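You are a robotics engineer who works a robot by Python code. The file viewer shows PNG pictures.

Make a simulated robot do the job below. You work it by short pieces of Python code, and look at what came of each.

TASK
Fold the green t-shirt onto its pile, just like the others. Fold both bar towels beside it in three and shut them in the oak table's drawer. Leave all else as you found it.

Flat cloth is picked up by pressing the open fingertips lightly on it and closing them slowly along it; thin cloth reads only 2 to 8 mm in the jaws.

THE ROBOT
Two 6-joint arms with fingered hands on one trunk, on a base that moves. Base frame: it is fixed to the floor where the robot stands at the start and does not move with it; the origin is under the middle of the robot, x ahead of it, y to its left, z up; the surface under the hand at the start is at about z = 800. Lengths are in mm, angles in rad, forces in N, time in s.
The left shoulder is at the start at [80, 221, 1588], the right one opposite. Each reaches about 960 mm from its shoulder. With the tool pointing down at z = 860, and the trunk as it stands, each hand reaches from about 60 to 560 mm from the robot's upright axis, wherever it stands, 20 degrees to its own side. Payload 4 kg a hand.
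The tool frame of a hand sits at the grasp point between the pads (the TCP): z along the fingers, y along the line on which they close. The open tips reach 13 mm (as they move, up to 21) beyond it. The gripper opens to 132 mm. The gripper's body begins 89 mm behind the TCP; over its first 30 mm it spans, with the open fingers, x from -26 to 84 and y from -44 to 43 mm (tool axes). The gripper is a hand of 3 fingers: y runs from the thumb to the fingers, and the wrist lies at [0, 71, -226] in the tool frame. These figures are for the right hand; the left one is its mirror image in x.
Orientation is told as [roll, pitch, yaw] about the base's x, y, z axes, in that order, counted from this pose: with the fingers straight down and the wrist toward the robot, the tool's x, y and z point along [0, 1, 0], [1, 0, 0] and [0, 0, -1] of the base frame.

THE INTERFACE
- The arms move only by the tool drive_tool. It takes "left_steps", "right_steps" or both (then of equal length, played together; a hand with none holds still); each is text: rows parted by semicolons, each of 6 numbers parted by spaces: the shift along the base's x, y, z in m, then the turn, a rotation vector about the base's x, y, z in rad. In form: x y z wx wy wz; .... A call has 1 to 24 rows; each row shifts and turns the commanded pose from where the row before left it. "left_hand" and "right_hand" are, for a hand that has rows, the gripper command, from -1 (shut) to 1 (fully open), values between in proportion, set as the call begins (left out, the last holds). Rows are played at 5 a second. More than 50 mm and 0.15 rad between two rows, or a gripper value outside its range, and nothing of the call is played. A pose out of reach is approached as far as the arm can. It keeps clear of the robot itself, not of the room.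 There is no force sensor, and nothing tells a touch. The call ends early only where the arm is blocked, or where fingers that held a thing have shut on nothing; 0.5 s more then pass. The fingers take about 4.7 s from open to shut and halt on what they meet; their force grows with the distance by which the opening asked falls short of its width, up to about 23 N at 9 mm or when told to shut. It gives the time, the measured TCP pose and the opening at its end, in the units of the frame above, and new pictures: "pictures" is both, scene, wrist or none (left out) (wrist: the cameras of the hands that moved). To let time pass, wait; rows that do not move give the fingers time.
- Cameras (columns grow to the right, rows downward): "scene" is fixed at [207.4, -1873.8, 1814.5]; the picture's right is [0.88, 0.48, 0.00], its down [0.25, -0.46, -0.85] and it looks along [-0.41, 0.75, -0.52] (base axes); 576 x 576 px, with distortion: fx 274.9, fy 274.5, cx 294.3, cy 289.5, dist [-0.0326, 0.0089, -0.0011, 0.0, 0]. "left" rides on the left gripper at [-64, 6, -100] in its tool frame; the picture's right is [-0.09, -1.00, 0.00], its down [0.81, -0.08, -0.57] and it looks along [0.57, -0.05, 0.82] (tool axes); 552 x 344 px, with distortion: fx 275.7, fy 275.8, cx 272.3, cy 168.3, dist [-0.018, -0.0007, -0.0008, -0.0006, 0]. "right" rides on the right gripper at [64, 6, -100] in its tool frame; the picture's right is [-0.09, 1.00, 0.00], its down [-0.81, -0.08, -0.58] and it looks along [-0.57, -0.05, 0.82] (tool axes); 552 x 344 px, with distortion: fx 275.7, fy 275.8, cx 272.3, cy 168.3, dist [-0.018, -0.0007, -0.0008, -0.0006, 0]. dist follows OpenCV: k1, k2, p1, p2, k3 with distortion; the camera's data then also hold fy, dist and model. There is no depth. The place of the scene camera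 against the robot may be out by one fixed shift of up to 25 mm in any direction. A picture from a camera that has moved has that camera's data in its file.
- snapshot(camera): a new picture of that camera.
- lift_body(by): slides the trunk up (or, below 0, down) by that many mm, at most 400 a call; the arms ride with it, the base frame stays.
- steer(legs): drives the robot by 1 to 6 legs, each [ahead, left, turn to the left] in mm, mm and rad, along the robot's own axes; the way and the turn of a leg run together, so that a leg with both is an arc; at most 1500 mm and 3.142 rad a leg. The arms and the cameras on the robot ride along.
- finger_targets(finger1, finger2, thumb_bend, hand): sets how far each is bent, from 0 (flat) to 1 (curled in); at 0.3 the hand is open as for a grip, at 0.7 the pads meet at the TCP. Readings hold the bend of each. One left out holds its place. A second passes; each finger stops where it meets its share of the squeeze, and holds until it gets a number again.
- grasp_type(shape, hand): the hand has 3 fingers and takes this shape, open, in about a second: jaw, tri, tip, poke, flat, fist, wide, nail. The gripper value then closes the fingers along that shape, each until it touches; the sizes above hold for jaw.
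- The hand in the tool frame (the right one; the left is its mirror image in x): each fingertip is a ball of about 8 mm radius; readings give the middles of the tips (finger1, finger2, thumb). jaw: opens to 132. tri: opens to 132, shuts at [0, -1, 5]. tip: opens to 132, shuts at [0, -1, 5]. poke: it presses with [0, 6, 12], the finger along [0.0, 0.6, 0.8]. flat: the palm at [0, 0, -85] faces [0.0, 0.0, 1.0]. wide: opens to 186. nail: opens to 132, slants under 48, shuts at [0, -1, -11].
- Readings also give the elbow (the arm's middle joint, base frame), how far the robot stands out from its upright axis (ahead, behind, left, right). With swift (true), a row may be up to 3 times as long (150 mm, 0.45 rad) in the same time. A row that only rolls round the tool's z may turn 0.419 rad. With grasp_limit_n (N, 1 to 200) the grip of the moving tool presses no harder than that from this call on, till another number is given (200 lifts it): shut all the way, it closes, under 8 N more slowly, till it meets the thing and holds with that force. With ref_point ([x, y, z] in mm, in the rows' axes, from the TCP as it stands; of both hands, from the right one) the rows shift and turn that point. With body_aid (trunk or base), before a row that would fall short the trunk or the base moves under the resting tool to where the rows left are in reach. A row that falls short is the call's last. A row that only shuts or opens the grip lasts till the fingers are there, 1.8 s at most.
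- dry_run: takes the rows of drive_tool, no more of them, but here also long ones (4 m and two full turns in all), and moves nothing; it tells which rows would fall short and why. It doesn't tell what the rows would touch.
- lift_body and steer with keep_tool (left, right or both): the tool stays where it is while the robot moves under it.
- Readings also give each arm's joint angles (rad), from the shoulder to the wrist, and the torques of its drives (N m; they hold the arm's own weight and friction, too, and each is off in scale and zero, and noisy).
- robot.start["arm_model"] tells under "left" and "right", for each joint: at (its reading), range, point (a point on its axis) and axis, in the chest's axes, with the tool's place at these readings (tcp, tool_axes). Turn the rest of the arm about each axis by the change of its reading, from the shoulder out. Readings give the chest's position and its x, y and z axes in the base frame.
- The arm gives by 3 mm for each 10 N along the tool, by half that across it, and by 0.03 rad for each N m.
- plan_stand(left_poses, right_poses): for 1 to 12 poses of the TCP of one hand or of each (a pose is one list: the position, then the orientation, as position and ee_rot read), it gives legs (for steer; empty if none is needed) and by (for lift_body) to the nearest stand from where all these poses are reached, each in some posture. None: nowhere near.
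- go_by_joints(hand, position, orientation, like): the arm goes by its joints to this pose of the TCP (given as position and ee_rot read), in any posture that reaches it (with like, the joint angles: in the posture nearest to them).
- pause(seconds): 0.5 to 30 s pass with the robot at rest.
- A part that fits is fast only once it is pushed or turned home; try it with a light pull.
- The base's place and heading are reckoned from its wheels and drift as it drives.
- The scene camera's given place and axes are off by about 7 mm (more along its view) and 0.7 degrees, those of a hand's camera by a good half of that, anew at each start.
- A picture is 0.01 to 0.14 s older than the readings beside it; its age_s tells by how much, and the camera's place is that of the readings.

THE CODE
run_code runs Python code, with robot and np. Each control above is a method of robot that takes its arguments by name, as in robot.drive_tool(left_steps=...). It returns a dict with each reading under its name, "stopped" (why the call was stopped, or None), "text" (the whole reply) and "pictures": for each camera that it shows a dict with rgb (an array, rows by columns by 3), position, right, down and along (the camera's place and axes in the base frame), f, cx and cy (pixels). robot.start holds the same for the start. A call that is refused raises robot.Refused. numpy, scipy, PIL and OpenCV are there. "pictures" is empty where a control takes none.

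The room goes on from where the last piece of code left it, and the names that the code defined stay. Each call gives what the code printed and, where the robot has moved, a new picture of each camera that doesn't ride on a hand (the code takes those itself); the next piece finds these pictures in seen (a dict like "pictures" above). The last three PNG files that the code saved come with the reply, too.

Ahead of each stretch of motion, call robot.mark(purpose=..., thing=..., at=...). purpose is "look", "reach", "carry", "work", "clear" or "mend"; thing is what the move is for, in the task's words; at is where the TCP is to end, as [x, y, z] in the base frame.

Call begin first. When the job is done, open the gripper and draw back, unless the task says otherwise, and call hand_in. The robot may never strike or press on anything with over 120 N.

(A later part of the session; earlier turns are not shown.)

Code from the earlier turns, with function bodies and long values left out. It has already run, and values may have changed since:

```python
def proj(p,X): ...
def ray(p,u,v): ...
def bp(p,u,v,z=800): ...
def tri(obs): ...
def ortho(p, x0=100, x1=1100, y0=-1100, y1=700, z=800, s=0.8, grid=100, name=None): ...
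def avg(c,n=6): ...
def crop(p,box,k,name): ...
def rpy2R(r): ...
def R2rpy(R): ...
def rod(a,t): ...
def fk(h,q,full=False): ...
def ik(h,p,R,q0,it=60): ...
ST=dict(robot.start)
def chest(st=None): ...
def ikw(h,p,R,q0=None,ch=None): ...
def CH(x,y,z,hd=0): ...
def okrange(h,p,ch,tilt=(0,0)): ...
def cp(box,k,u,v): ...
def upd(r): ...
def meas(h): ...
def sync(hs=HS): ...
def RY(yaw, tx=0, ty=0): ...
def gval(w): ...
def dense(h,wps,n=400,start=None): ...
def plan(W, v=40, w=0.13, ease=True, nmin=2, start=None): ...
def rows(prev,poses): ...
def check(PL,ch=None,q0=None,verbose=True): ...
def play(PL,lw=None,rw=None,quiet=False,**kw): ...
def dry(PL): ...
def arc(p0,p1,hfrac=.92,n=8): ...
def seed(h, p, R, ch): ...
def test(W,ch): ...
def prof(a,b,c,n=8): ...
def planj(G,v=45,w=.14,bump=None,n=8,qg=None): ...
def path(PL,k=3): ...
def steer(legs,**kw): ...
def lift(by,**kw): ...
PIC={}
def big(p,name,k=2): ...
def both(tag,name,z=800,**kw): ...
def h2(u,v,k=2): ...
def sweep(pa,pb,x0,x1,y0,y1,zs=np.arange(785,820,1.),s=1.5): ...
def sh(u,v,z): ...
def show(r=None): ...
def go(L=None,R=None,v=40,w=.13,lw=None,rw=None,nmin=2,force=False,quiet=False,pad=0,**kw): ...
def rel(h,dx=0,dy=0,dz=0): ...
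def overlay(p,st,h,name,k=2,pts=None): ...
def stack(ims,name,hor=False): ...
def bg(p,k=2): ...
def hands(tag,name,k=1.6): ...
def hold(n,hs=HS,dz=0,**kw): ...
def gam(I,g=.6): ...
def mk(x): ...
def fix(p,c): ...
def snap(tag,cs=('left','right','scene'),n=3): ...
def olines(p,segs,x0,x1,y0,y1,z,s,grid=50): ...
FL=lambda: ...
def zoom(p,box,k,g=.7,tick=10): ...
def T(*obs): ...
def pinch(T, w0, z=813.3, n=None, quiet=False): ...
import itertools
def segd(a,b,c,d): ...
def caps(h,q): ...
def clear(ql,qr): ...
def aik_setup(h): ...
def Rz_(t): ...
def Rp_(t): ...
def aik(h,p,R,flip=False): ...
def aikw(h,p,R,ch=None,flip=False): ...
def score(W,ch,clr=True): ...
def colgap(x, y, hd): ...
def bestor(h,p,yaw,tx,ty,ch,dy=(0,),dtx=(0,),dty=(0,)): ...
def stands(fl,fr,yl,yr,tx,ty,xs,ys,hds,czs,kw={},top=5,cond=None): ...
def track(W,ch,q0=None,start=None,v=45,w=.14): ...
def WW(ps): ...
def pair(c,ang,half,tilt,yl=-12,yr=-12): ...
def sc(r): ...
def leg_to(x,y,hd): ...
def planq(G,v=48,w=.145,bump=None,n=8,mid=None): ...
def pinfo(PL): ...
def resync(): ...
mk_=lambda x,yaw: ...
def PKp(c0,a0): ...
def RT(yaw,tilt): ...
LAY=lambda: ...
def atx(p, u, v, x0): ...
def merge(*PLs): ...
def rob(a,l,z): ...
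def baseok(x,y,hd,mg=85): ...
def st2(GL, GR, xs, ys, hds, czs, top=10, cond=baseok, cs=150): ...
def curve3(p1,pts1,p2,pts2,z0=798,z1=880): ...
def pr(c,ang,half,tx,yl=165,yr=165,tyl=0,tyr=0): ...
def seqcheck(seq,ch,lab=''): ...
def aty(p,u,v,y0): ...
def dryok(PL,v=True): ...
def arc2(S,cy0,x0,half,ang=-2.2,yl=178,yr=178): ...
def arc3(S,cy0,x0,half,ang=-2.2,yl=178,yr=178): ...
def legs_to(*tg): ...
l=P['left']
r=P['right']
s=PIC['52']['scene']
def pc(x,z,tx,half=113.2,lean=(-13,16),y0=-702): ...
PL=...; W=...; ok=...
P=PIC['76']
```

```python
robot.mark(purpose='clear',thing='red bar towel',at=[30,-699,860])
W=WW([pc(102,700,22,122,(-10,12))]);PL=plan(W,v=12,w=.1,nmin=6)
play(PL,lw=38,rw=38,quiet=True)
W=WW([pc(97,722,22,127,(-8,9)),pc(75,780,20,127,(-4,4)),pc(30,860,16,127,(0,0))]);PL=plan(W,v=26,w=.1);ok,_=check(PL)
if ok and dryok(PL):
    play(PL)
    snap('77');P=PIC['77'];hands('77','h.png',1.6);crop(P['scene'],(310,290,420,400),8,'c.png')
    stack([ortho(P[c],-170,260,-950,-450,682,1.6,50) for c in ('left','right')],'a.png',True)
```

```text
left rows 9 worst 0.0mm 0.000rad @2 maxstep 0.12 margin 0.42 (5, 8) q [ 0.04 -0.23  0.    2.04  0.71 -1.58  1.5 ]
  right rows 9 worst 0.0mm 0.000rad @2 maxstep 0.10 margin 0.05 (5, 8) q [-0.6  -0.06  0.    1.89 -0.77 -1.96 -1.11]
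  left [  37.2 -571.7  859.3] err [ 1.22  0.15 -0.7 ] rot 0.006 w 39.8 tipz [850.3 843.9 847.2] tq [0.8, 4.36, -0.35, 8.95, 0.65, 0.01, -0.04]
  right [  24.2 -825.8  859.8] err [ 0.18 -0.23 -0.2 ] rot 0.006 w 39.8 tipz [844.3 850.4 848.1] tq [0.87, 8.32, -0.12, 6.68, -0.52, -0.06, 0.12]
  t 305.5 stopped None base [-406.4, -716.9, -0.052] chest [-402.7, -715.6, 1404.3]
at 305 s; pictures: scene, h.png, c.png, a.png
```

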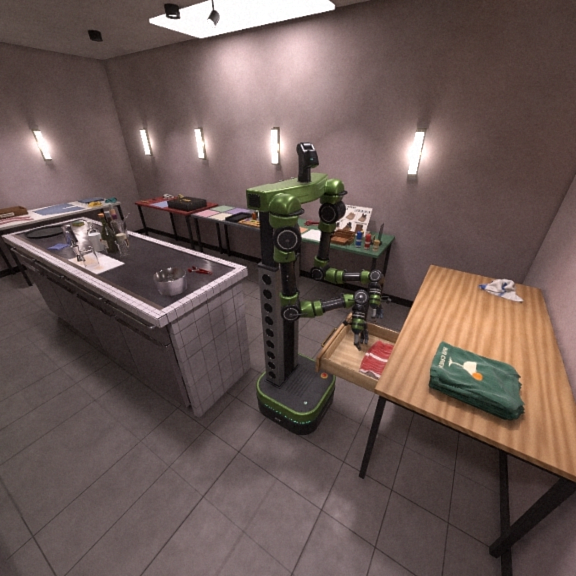

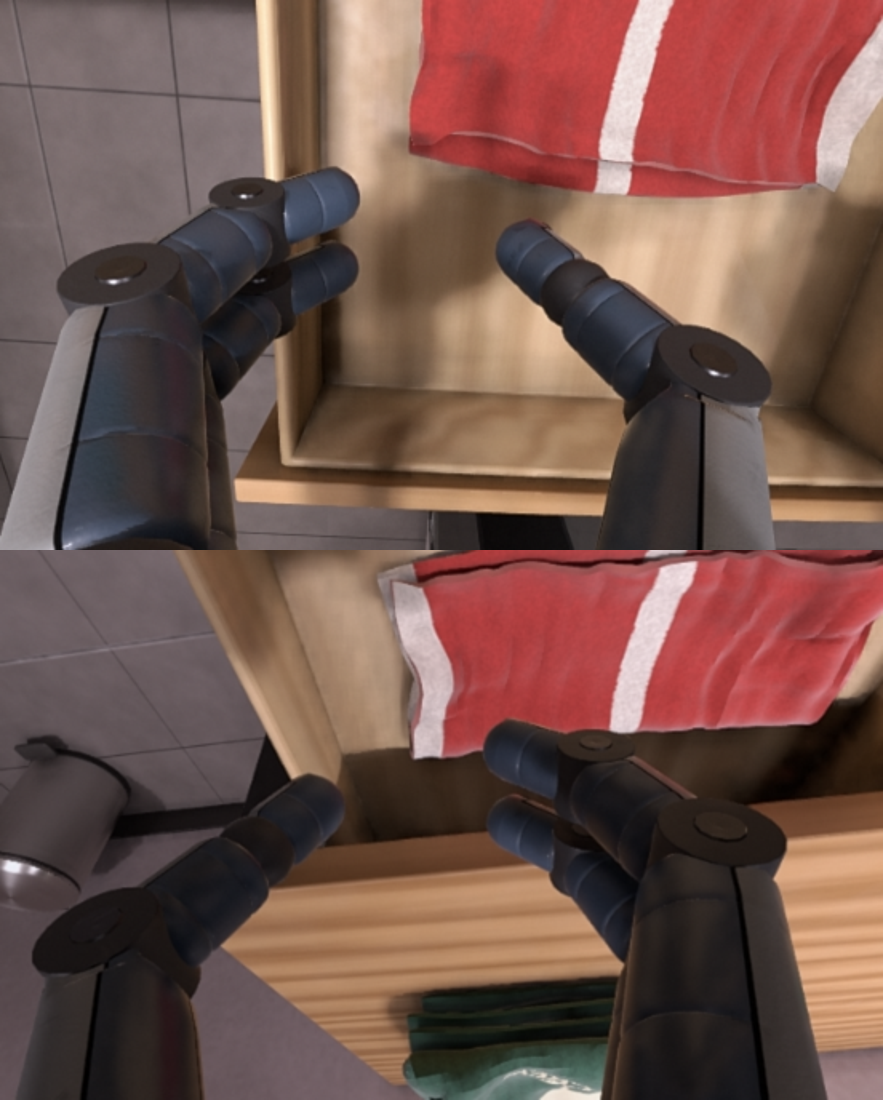

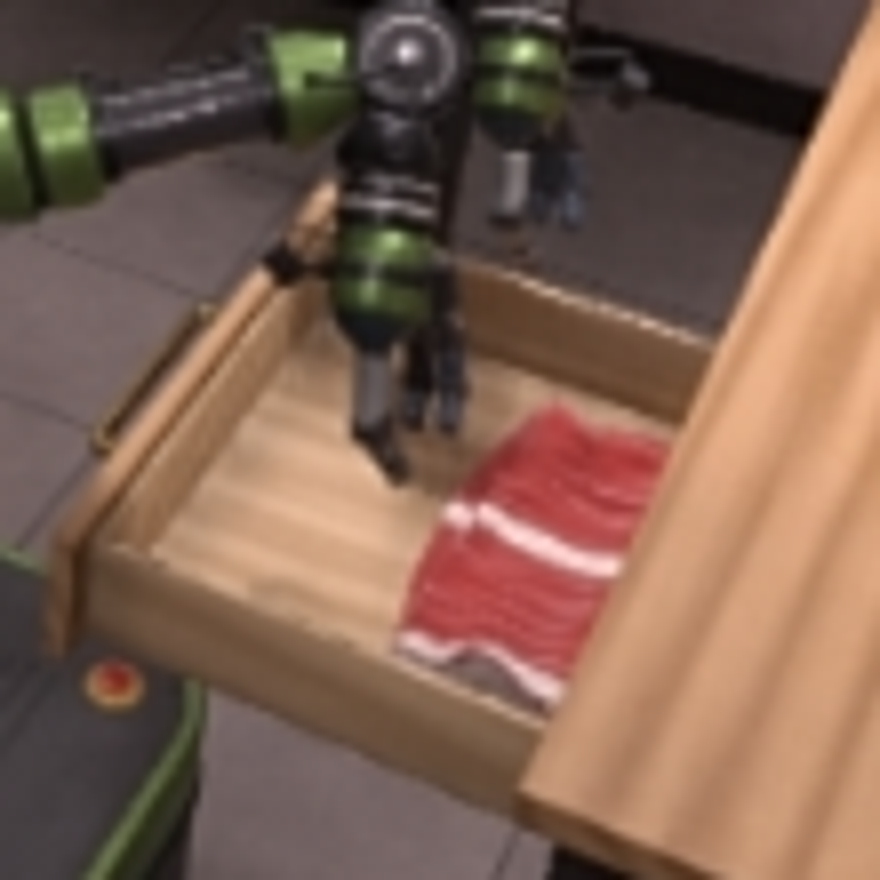

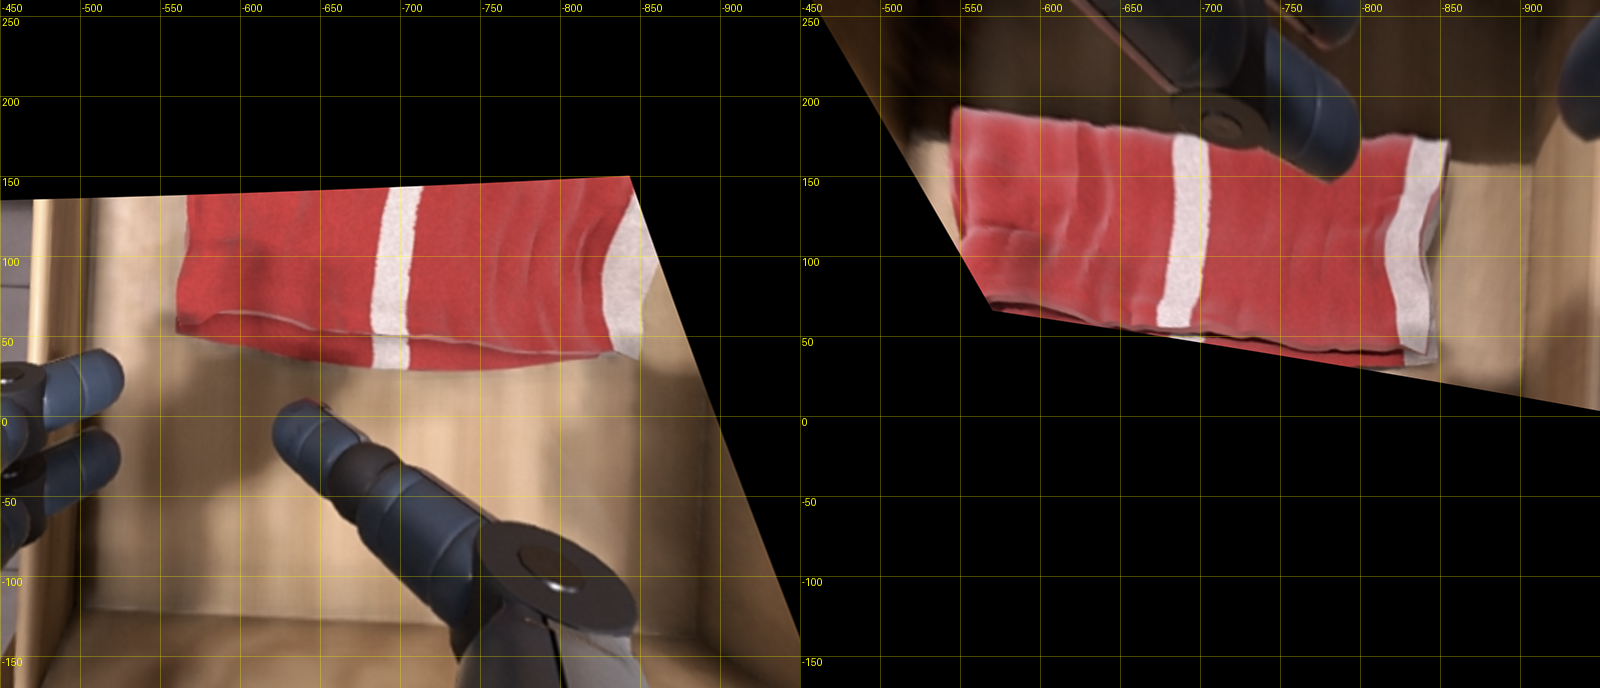

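```python
stack([zoom(PIC['55']['left'],(210,85,380,250),5),zoom(PIC['61']['left'],(280,0,435,105),6)],'a.png',True)
stack([zoom(PIC['60']['left'],(425,60,552,220),5.5),zoom(PIC['57']['right'],(110,265,290,344),5)],'b.png',True)
stack([ortho(PIC['55']['left'],520,900,100,460,806,2.3,50),ortho(PIC['61']['left'],520,900,100,460,806,2.3,50)],'c.png',True)
```

```text
at 305 s; pictures: a.png, b.png, c.png
```

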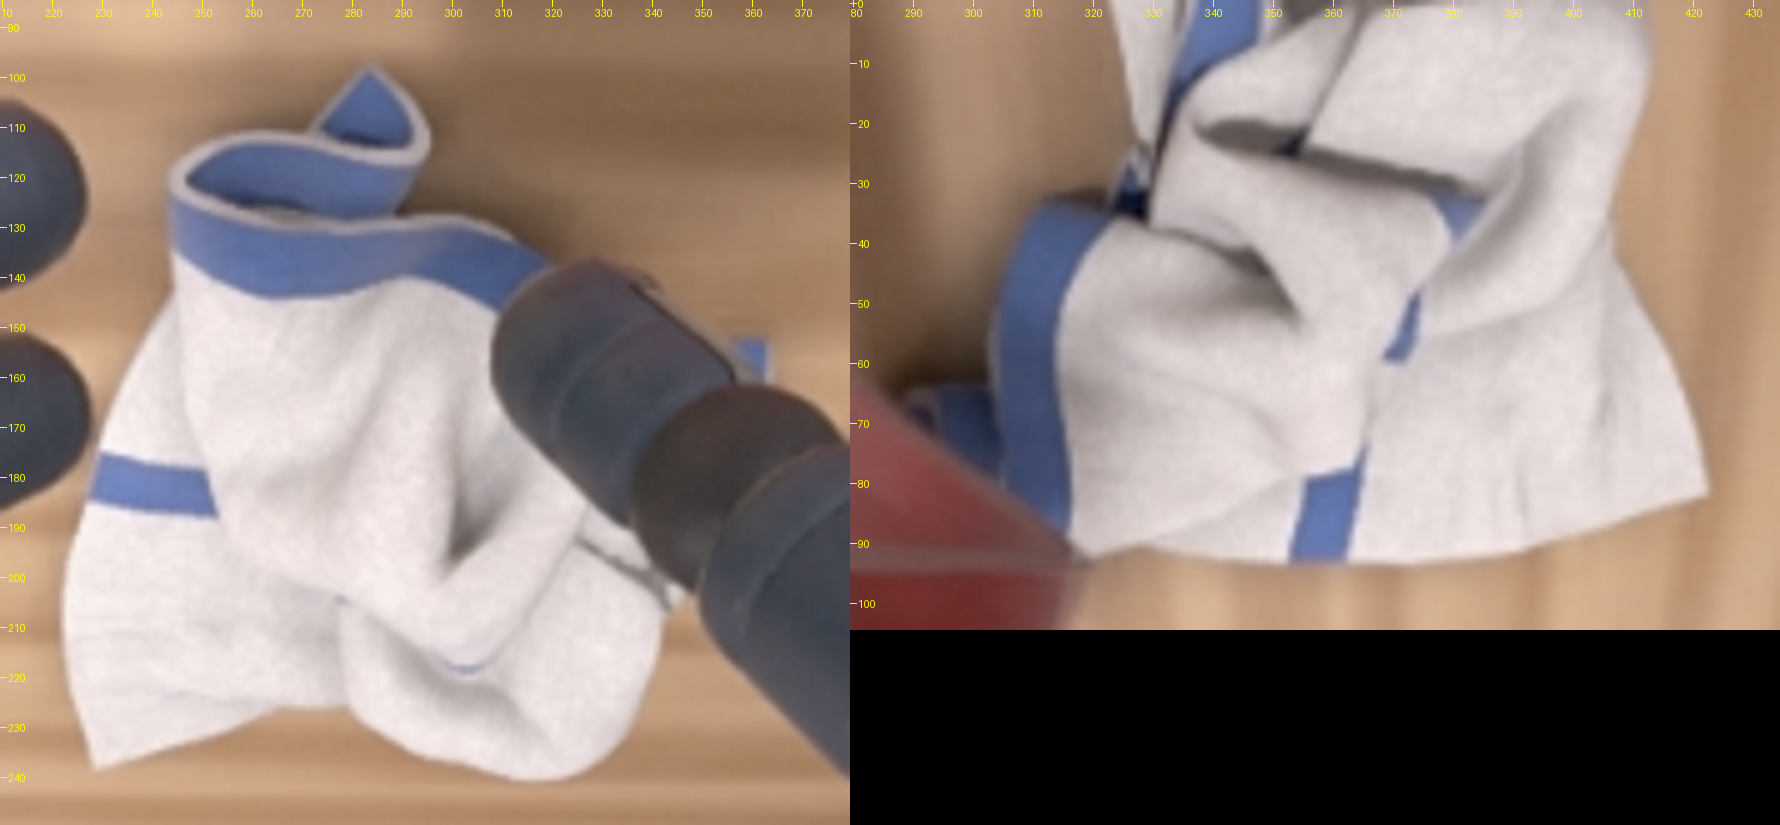

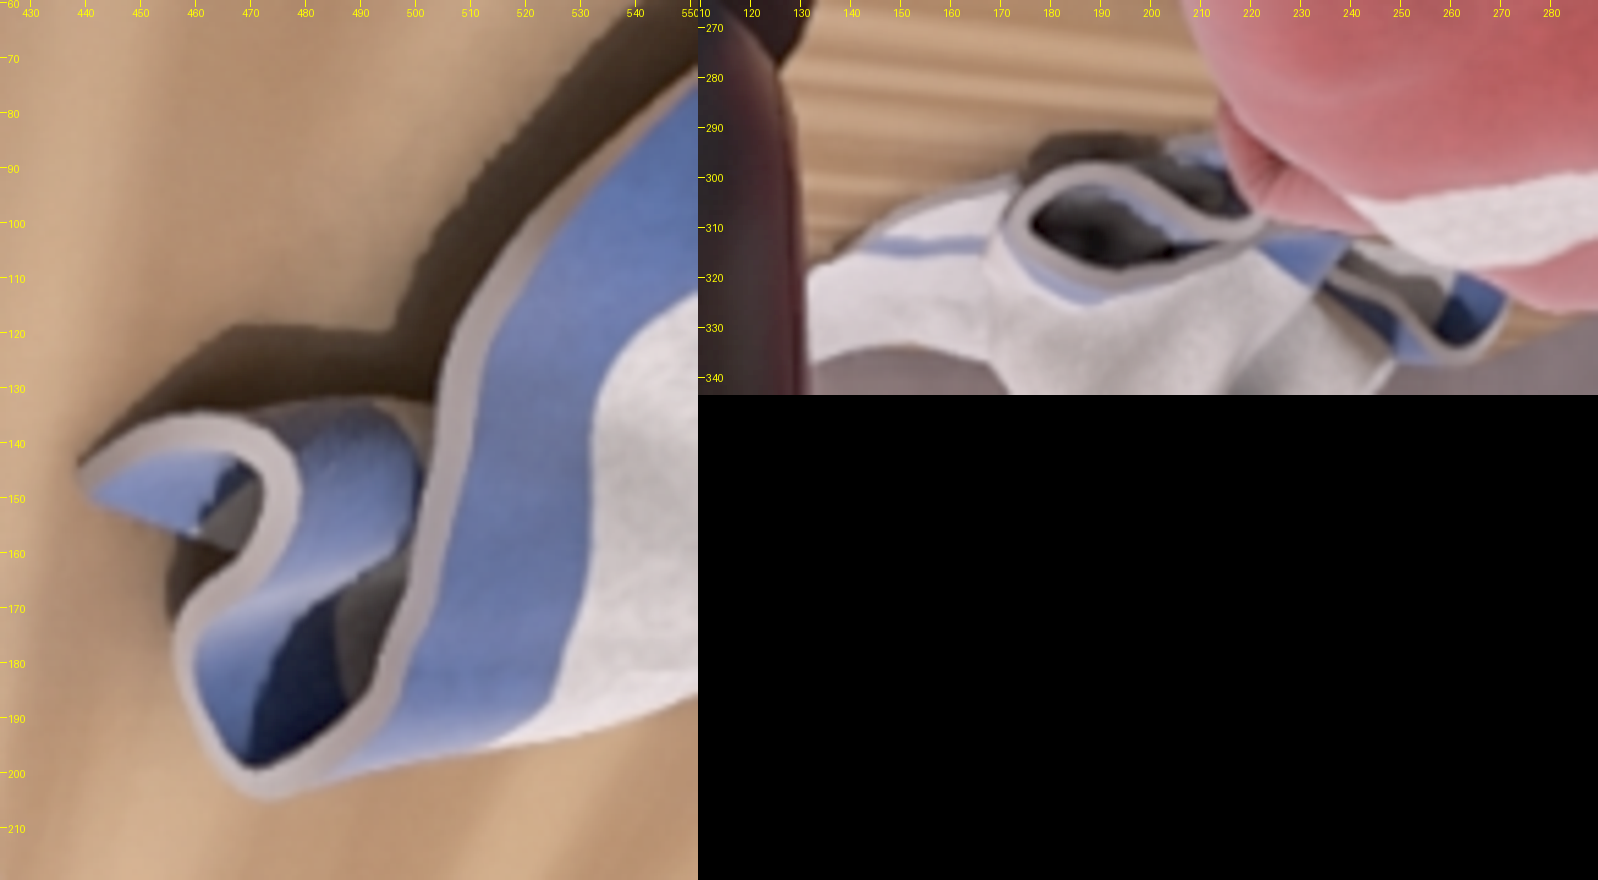

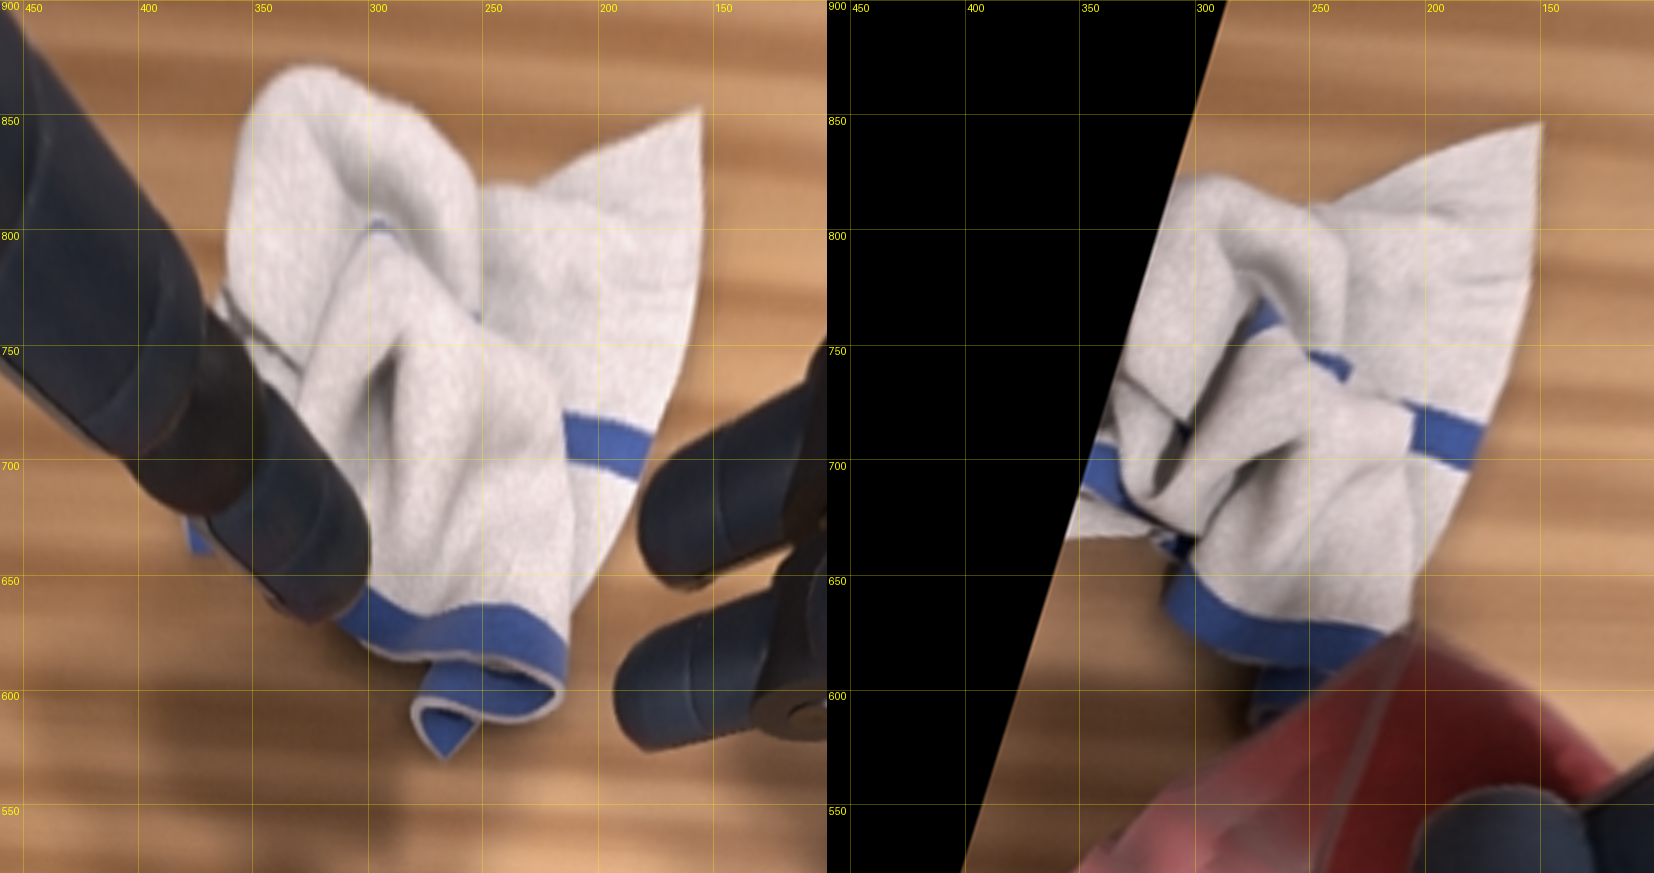

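```python
for bx,by,cz in itertools.product((170,215),(-10,40),(1404,1450,1490)):
    ch=CH(bx,by,cz,0)
    print(bx,by,cz,[ (tx,round(aikw('left',(832,165,816),RY(90,tx,5),ch)[1],2),round(aikw('left',(820,165,900),RY(90,tx+5,5),ch)[1],2)) for tx in (0,8)])
hd=np.degrees(ST['robot x, y, heading'][2]);Z=Rz_(np.radians(hd))
G={'left':(rob(545,140,945),Z@RY(90,20)),'right':(rob(470,-150,985),Z@RY(160,8))}
PL=planq(G,w=.14,v=40);ok,_=check(PL);pinfo(PL);path(PL);print(dryok(PL))
```

```text
170 -10 1404 [(0, np.float64(0.3), np.float64(0.32)), (8, np.float64(0.56), np.float64(0.4))]
170 -10 1450 [(0, np.float64(0.05), np.float64(0.42)), (8, np.float64(0.29), np.float64(0.5))]
170 -10 1490 [(0, np.float64(-0.19), np.float64(0.52)), (8, np.float64(0.05), np.float64(0.6))]
170 40 1404 [(0, np.float64(0.28), np.float64(0.37)), (8, np.float64(0.54), np.float64(0.45))]
170 40 1450 [(0, np.float64(0.03), np.float64(0.48)), (8, np.float64(0.28), np.float64(0.56))]
170 40 1490 [(0, np.float64(-0.2), np.float64(0.54)), (8, np.float64(0.03), np.float64(0.66))]
215 -10 1404 [(0, np.float64(0.43), np.float64(0.26)), (8, np.float64(0.5), np.float64(0.35))]
215 -10 1450 [(0, np.float64(0.41), np.float64(0.36)), (8, np.float64(0.62), np.float64(0.46))]
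215 -10 1490 [(0, np.float64(0.17), np.float64(0.46)), (8, np.float64(0.39), np.float64(0.55))]
215 40 1404 [(0, np.float64(0.48), np.float64(0.32)), (8, np.float64(0.56), np.float64(0.41))]
215 40 1450 [(0, np.float64(0.4), np.float64(0.42)), (8, np.float64(0.63), np.float64(0.52))]
215 40 1490 [(0, np.float64(0.15), np.float64(0.52)), (8, np.float64(0.38), np.float64(0.61))]
  left rows 12 worst 0.0mm 0.000rad @11 maxstep 0.03 margin 0.36 (5, 11) q [-0.04  0.08  0.    1.97  0.69 -1.65  1.68]
  right rows 12 worst 0.0mm 0.000rad @9 maxstep 0.15 margin 0.07 (5, 0) q [-0.3  -0.08  0.    2.28 -0.43 -1.48 -2.6 ]
clear 120 lowest body {'left': 919, 'right': 919} tcp zmin {'left': 862, 'right': 863} xmax {'left': 145, 'right': 55}
left [(40, -573, 862), (71, -580, 882), (104, -590, 907), (134, -601, 934)]
right [(25, -824, 863), (29, -824, 889), (36, -841, 926), (49, -876, 968)]
True
at 305 s; pictures: scene
```

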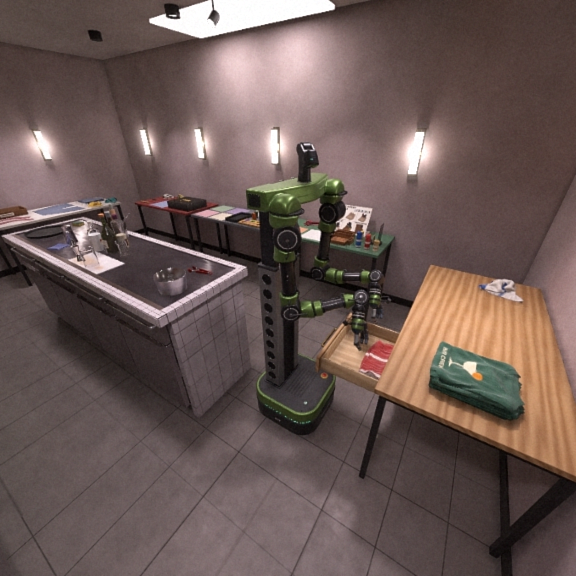

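```python
robot.mark(purpose='reach',thing='white bar towel',at=[832,165,816])
play(PL,lw=27,rw=26,quiet=True)
steer(legs_to((-300,-250,0),(195,20,0)))
snap('78');P=PIC['78'];hands('78','h.png',2)
```

```text
left [748.9 150.6 944.1] err [0. 0. 0.] rot 0.000 w 26.5 tipz [935.1 927.3 933.1] tq [0.73, 7.51, -0.05, 9.32, 0.56, 0.14, -0.03]
  right [ 671.3 -139.3  983.9] err [0. 0. 0.] rot 0.000 w 25.8 tipz [966.2 968.5 974.8] tq [0.06, 6.68, -0.08, 6.72, -0.36, 0.4, 0.12]
  t 315.2 stopped None base [200.3, 11.0, -0.002] chest [206.4, 13.3, 1404.3]
at 315 s; pictures: scene, h.png
```

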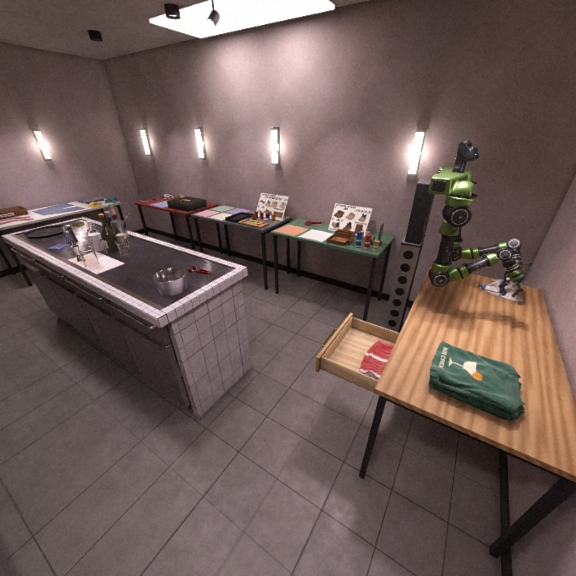

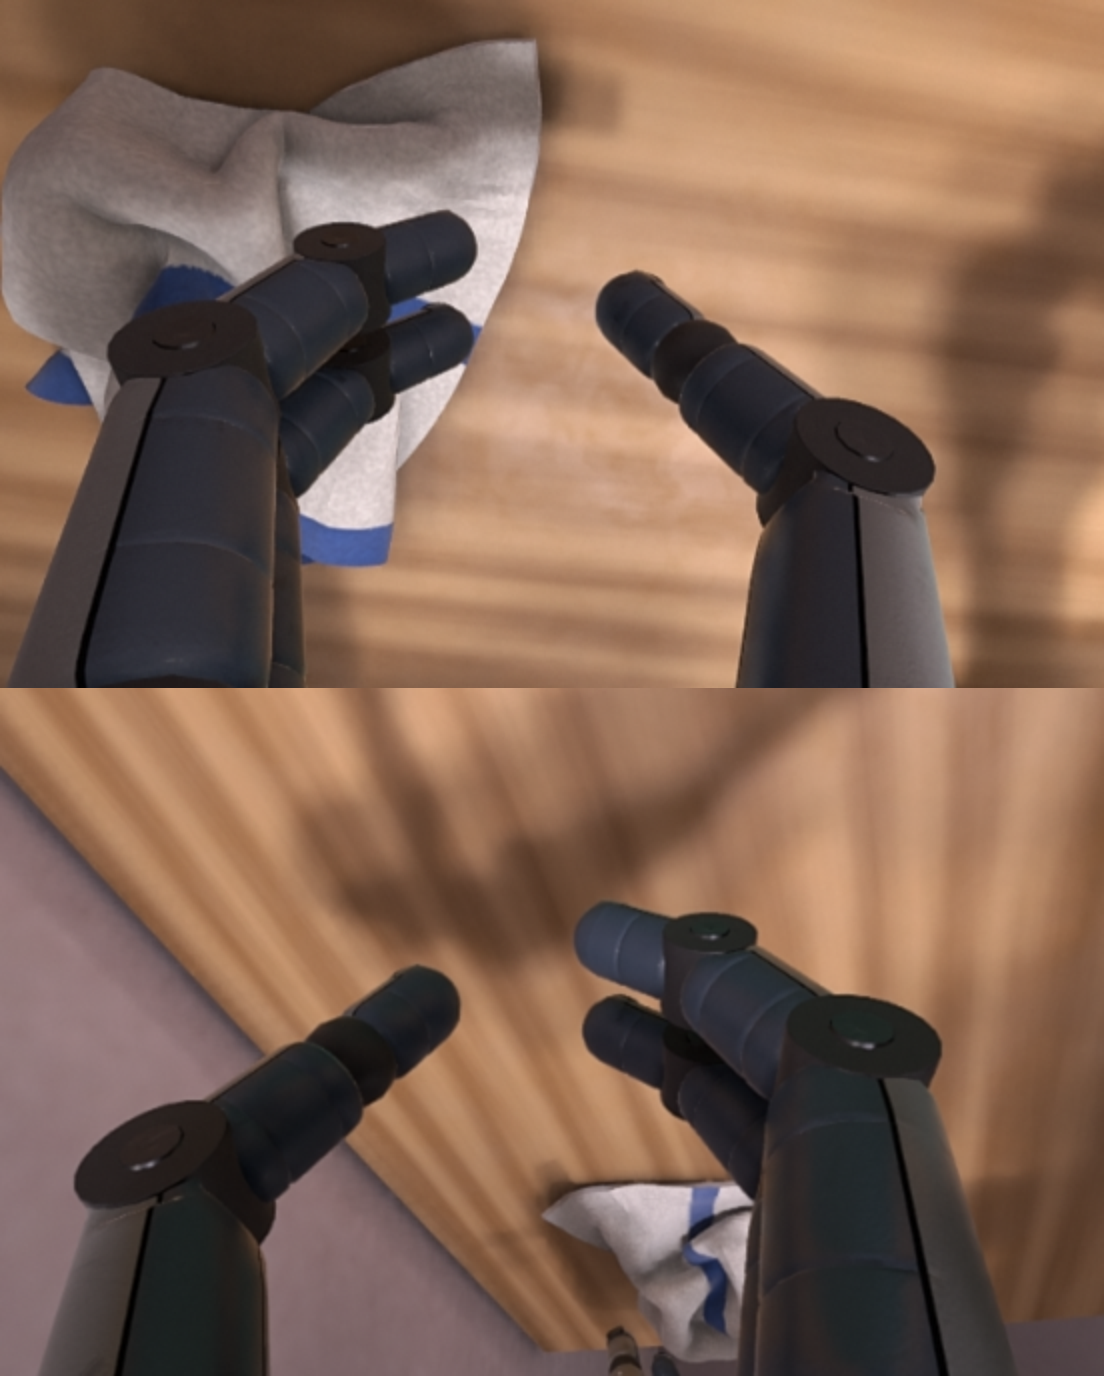

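```python
print('W2',T(('78','left',267.5,20.5),('78','right',271.5,264.5)))
print('stripe',T(('78','left',241,163),('78','right',347.5,250)))
stack([zoom(P['right'],(260,235,390,340),7),zoom(P['left'],(130,0,290,180),4)],'a.png',True)
stack([ortho(P['left'],640,900,110,330,806,3.2,25)],'b.png',True)
```

```text
W2 (array([831.59, 155.23, 825.9 ]), [array([ 0.2, -0.4]), array([ 0.2, -0. ])])
stripe (array([711.08, 170.83, 810.26]), [array([-1. ,  2.1]), array([-1.3, -0.4])])
at 315 s; pictures: a.png, b.png
```

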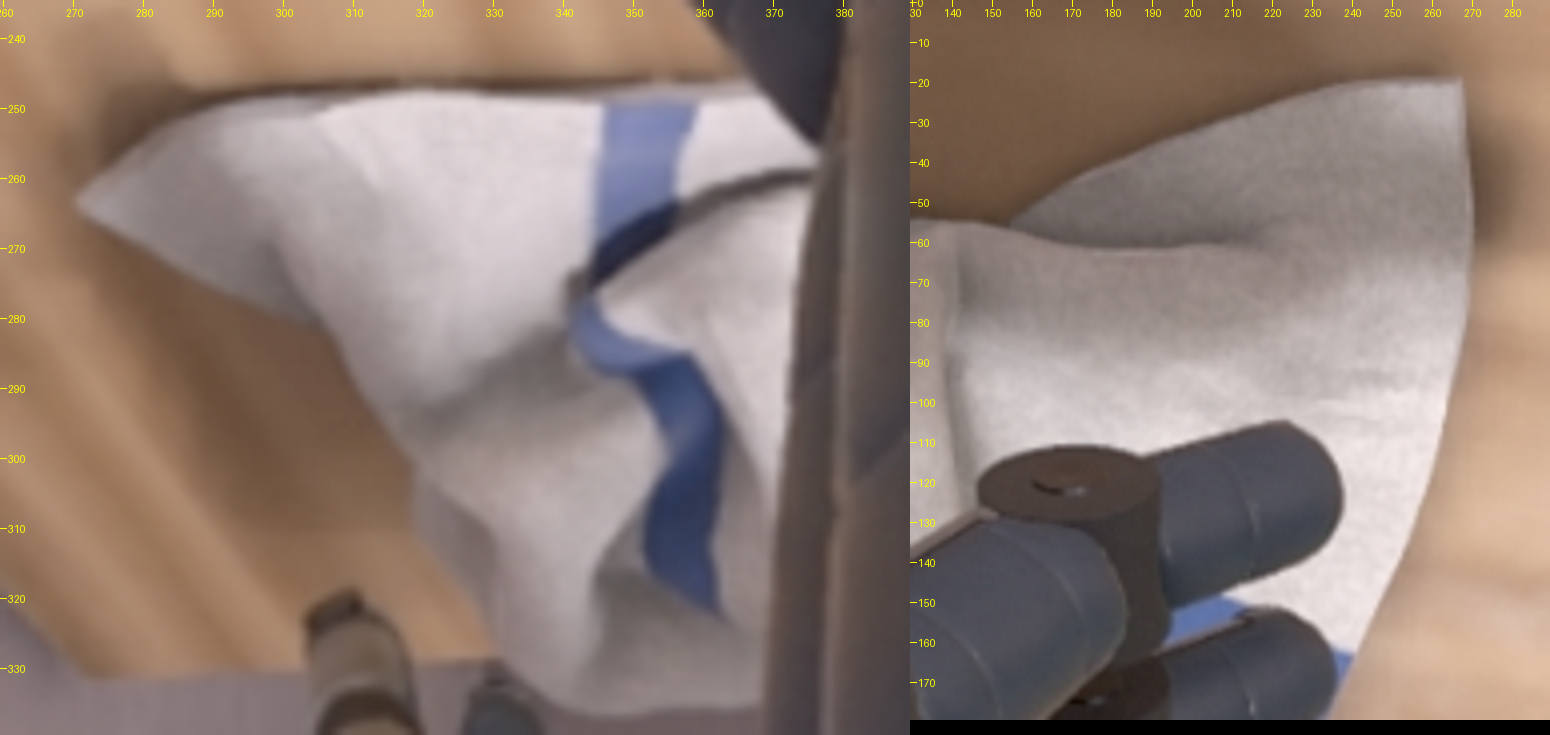

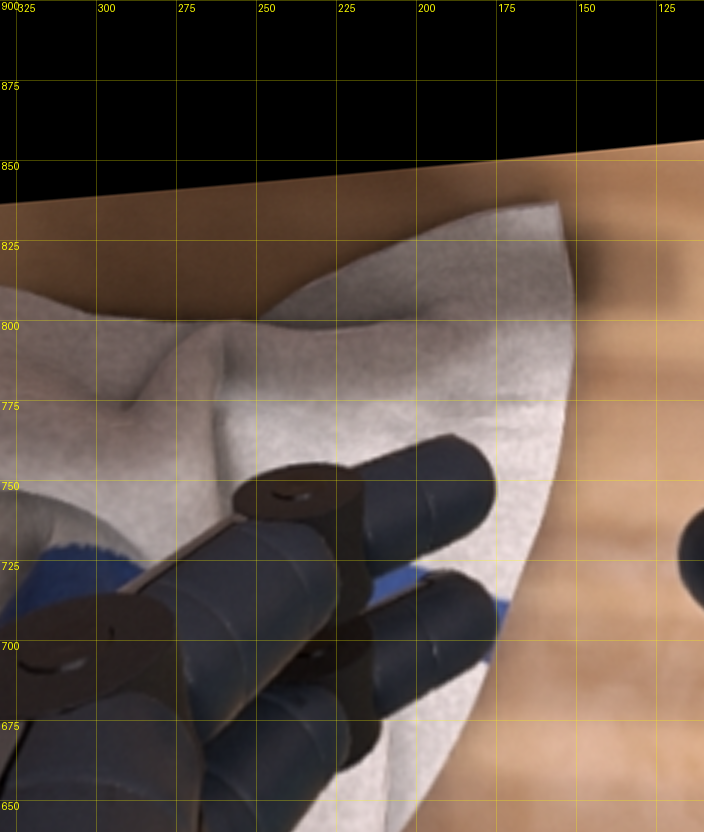

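```python
curve3(P['left'],[(268,25),(269,35),(270,45),(270.5,55),(269,75),(264,100)],P['right'],[(270.5,263.5),(278,256),(285,250.5),(295,248.5),(310,248),(330,248)])
curve3(P['left'],[(255,20),(240,21),(220,25),(190,36)],P['right'],[(270.5,264),(280,269.5),(290,275),(300,279.5),(305,281)])
RW=RY(93,18,32);print(aikw('left',(817,163,826),RW))
W={'left':[((795,135,880),RY(92,19,18)),((812,143,842),RW),((815,153,830),RW)]}
PL=plan(W,v=24,w=.1);ok,_=check(PL);pinfo(PL);print(dryok(PL))
p,R=PL['left'][-1];print([(p+R@np.array(t)).round(1).tolist() for t in ST['left_fingertips']])
```

```text
(268, 25) [829.5 154.7 820. ] 0.1
   (269, 35) [823.2 153.3 815.5] 0.0
   (270, 45) [816.4 151.8 811.5] 0.1
   (270.5, 55) [809.1 150.7 808. ] 0.1
   (269, 75) [792.9 150.6 806.5] 0.1
   (264, 100) [771.4 153.2 807.5] 0.0
   (255, 20) [831.3 165.  823.5] 0.1
   (240, 21) [830.2 176.8 820.5] 0.0
   (220, 25) [826.4 192.7 818. ] 0.0
   (190, 36) [816.5 216.6 816. ] 0.1
(array([-0.28,  0.26,  0.  ,  1.39,  0.06, -1.31,  1.78]), np.float64(0.7010091154319738))
  left rows 9 worst 0.0mm 0.000rad @6 maxstep 0.10 margin 0.38 (5, 0) q [-0.3   0.26  0.    1.4   0.05 -1.32  1.8 ]
clear 154 lowest body {'left': 862, 'right': 973} tcp zmin {'left': 830} xmax {'left': 815}
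True
[[825.6, 173.3, 840.1], [802.1, 175.1, 833.4], [819.7, 134.5, 815.5]]
at 315 s; pictures: scene
```

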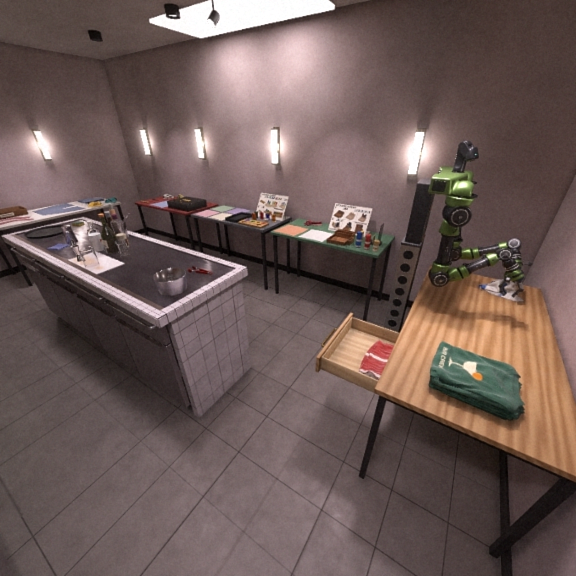

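```python
W={'left':[((797,138,880),RY(92,19,18)),((815,150,840),RW),((818.3,157,825.3),RW),((818,169,825.3),RW)]}
PL=plan(W,v=18,w=.1);ok,_=check(PL)
if ok and dryok(PL):
    play(PL)
    snap('79',cs=('left',));big(PIC['79']['left'],'h.png',2.4)
```

```text
left rows 11 worst 0.0mm 0.000rad @10 maxstep 0.10 margin 0.38 (5, 0) q [-0.26  0.26  0.    1.39  0.06 -1.31  1.76]
  left [817.6 168.2 826. ] err [-0.4 -0.8  0.7] rot 0.005 w 26.5 tipz [828.1 821.5 803.4] tq [0.91, 9.8, -0.38, 9.34, -0.05, 0.07, -0.07]
  right [ 670.3 -139.7  984.2] err [-1.  -0.4  0.3] rot 0.000 w 25.8 tipz [966.5 968.8 975.1] tq [0.64, 7.41, -0.15, 6.34, -0.3, 0.5, 0.11]
  t 317.8 stopped None base [200.4, 11.0, -0.002] chest [205.7, 12.7, 1404.3]
at 318 s; pictures: scene, h.png
```

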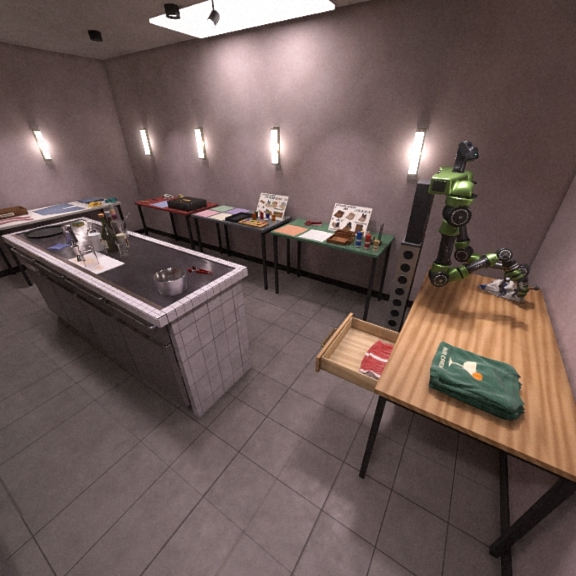

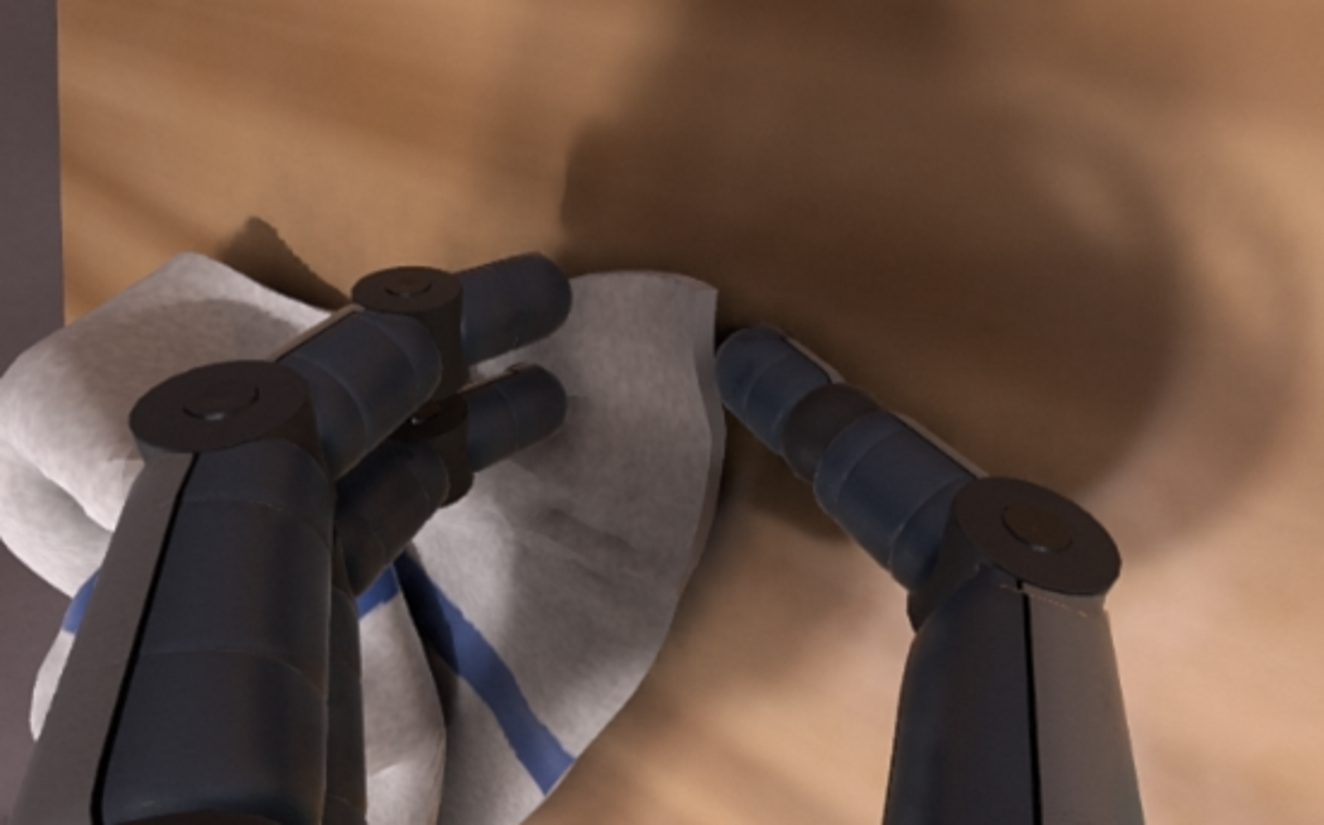

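```python
RW2=RY(93,2,6)
W={'left':[((815,169,823),RY(93,9,17)),((813,170,818),RW2),((813,170,813.8),RW2)]}
PL=plan(W,v=10,w=.12);ok,_=check(PL)
if ok and dryok(PL):
    play(PL)
    snap('80',cs=('left',));big(PIC['80']['left'],'h.png',2)
```

```text
left rows 6 worst 0.0mm 0.000rad @4 maxstep 0.12 margin 0.48 (5, 4) q [-0.04  0.39  0.    1.22  0.59 -1.52  1.64]
  left [813.1 169.4 816.8] err [ 0.1 -0.6  3. ] rot 0.007 w 26.7 tipz [805.8 805.5 802.7] tq [1.12, 10.78, -0.28, 6.58, 0.14, -0.17, 0.06]
  right [ 670.  -139.8  984.2] err [-1.3 -0.5  0.3] rot 0.000 w 25.8 tipz [966.5 968.8 975.1] tq [0.84, 8.0, -0.23, 6.29, -0.23, 0.49, 0.13]
  t 319.5 stopped None base [200.4, 11.0, -0.002] chest [205.4, 12.5, 1404.4]
at 320 s; pictures: scene, h.png
```

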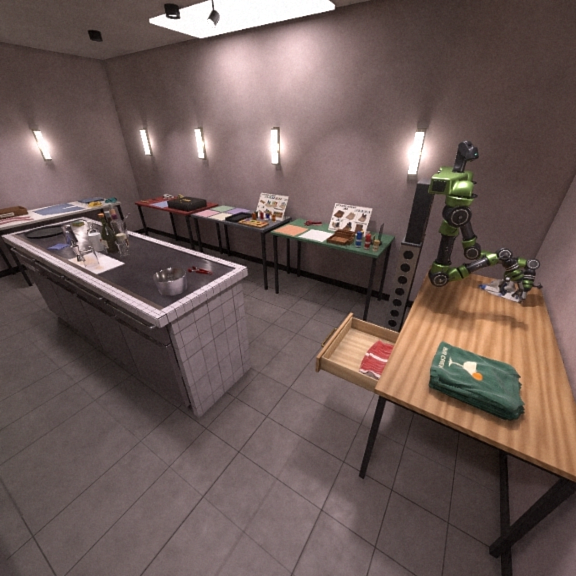

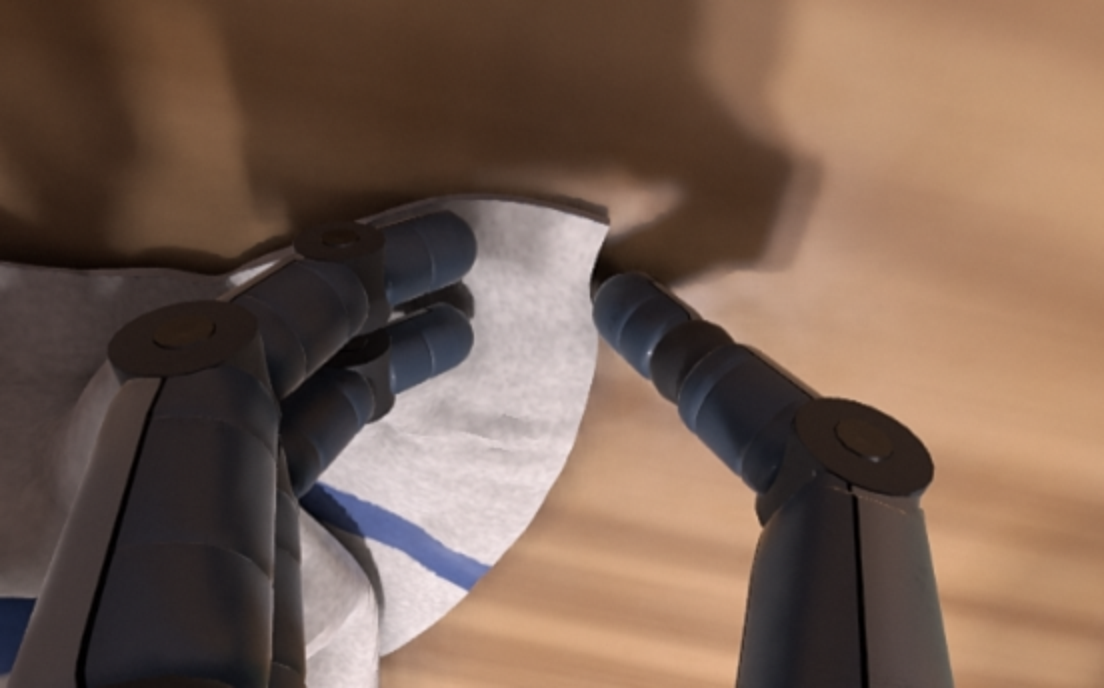

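```python
pinch({'left':(-.7,13.3)},27,z=814.2,quiet=True)
robot.mark(purpose='work',thing='white bar towel',at=[730,290,1250])
go(L=rel('left',-6,2,45),v=18)
snap('81',cs=('left',));big(PIC['81']['left'],'h.png',2);print(ST['left_fingertips'])
for c in [(760,250,1000),(730,290,1080),(700,300,1080)]:
    for yw,tx in [(120,15),(160,10),(165,20)]: print(c,yw,tx,aikw('left',c,RY(yw,tx)))
```

```text
left [805.9 185.7 859.4] err [-0.4  0.4  0.2] rot 0.002 w 0.0 tipz [848.1 845.4 848.1] tq [0.27, 11.67, -0.06, 9.18, 0.47, -0.1, 0.05]
  right [ 670.6 -139.5  984.2] err [-0.7 -0.2  0.3] rot 0.000 w 25.8 tipz [966.5 968.8 975.1] tq [0.59, 7.25, -0.22, 6.69, -0.32, 0.48, 0.11]
  t 323.0 stopped None base [200.4, 11.0, -0.002] chest [206.2, 13.0, 1404.3]
[[-11.8, -1.2, 3.7], [11.8, 8.8, 6.4], [0.4, -4.2, 2.9]]
(760, 250, 1000) 120 15 (array([ 0.19,  0.15,  0.  ,  2.05,  0.7 , -1.64,  2.07]), np.float64(0.3716883211335209))
(760, 250, 1000) 160 10 (array([ 0.1 ,  0.11,  0.  ,  2.1 ,  0.3 , -1.39,  2.74]), np.float64(0.2581751893285533))
(760, 250, 1000) 165 20 (array([ 0.1 , -0.01,  0.  ,  2.18,  0.28, -1.15,  2.77]), np.float64(0.2273013561293089))
(730, 290, 1080) 120 15 (array([ 0.31,  0.24,  0.  ,  2.21,  0.81, -1.88,  2.18]), np.float64(0.126281982511536))
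(730, 290, 1080) 160 10 (array([ 0.22,  0.2 ,  0.  ,  2.28,  0.39, -1.67,  2.75]), np.float64(0.25032628943671753))
(730, 290, 1080) 165 20 (array([ 0.23,  0.07,  0.  ,  2.36,  0.37, -1.44,  2.76]), np.float64(0.20097570738632387))
(700, 300, 1080) 120 15 (array([ 0.37,  0.19,  0.  ,  2.29,  0.85, -1.92,  2.18]), np.float64(0.08435234044947437))
(700, 300, 1080) 160 10 (array([ 0.27,  0.14,  0.  ,  2.36,  0.43, -1.71,  2.73]), np.float64(0.2067504129832467))
(700, 300, 1080) 165 20 (array([ 0.29,  0.01,  0.  ,  2.44,  0.42, -1.47,  2.73]), np.float64(0.12536155777293567))
at 323 s; pictures: scene, h.png
```

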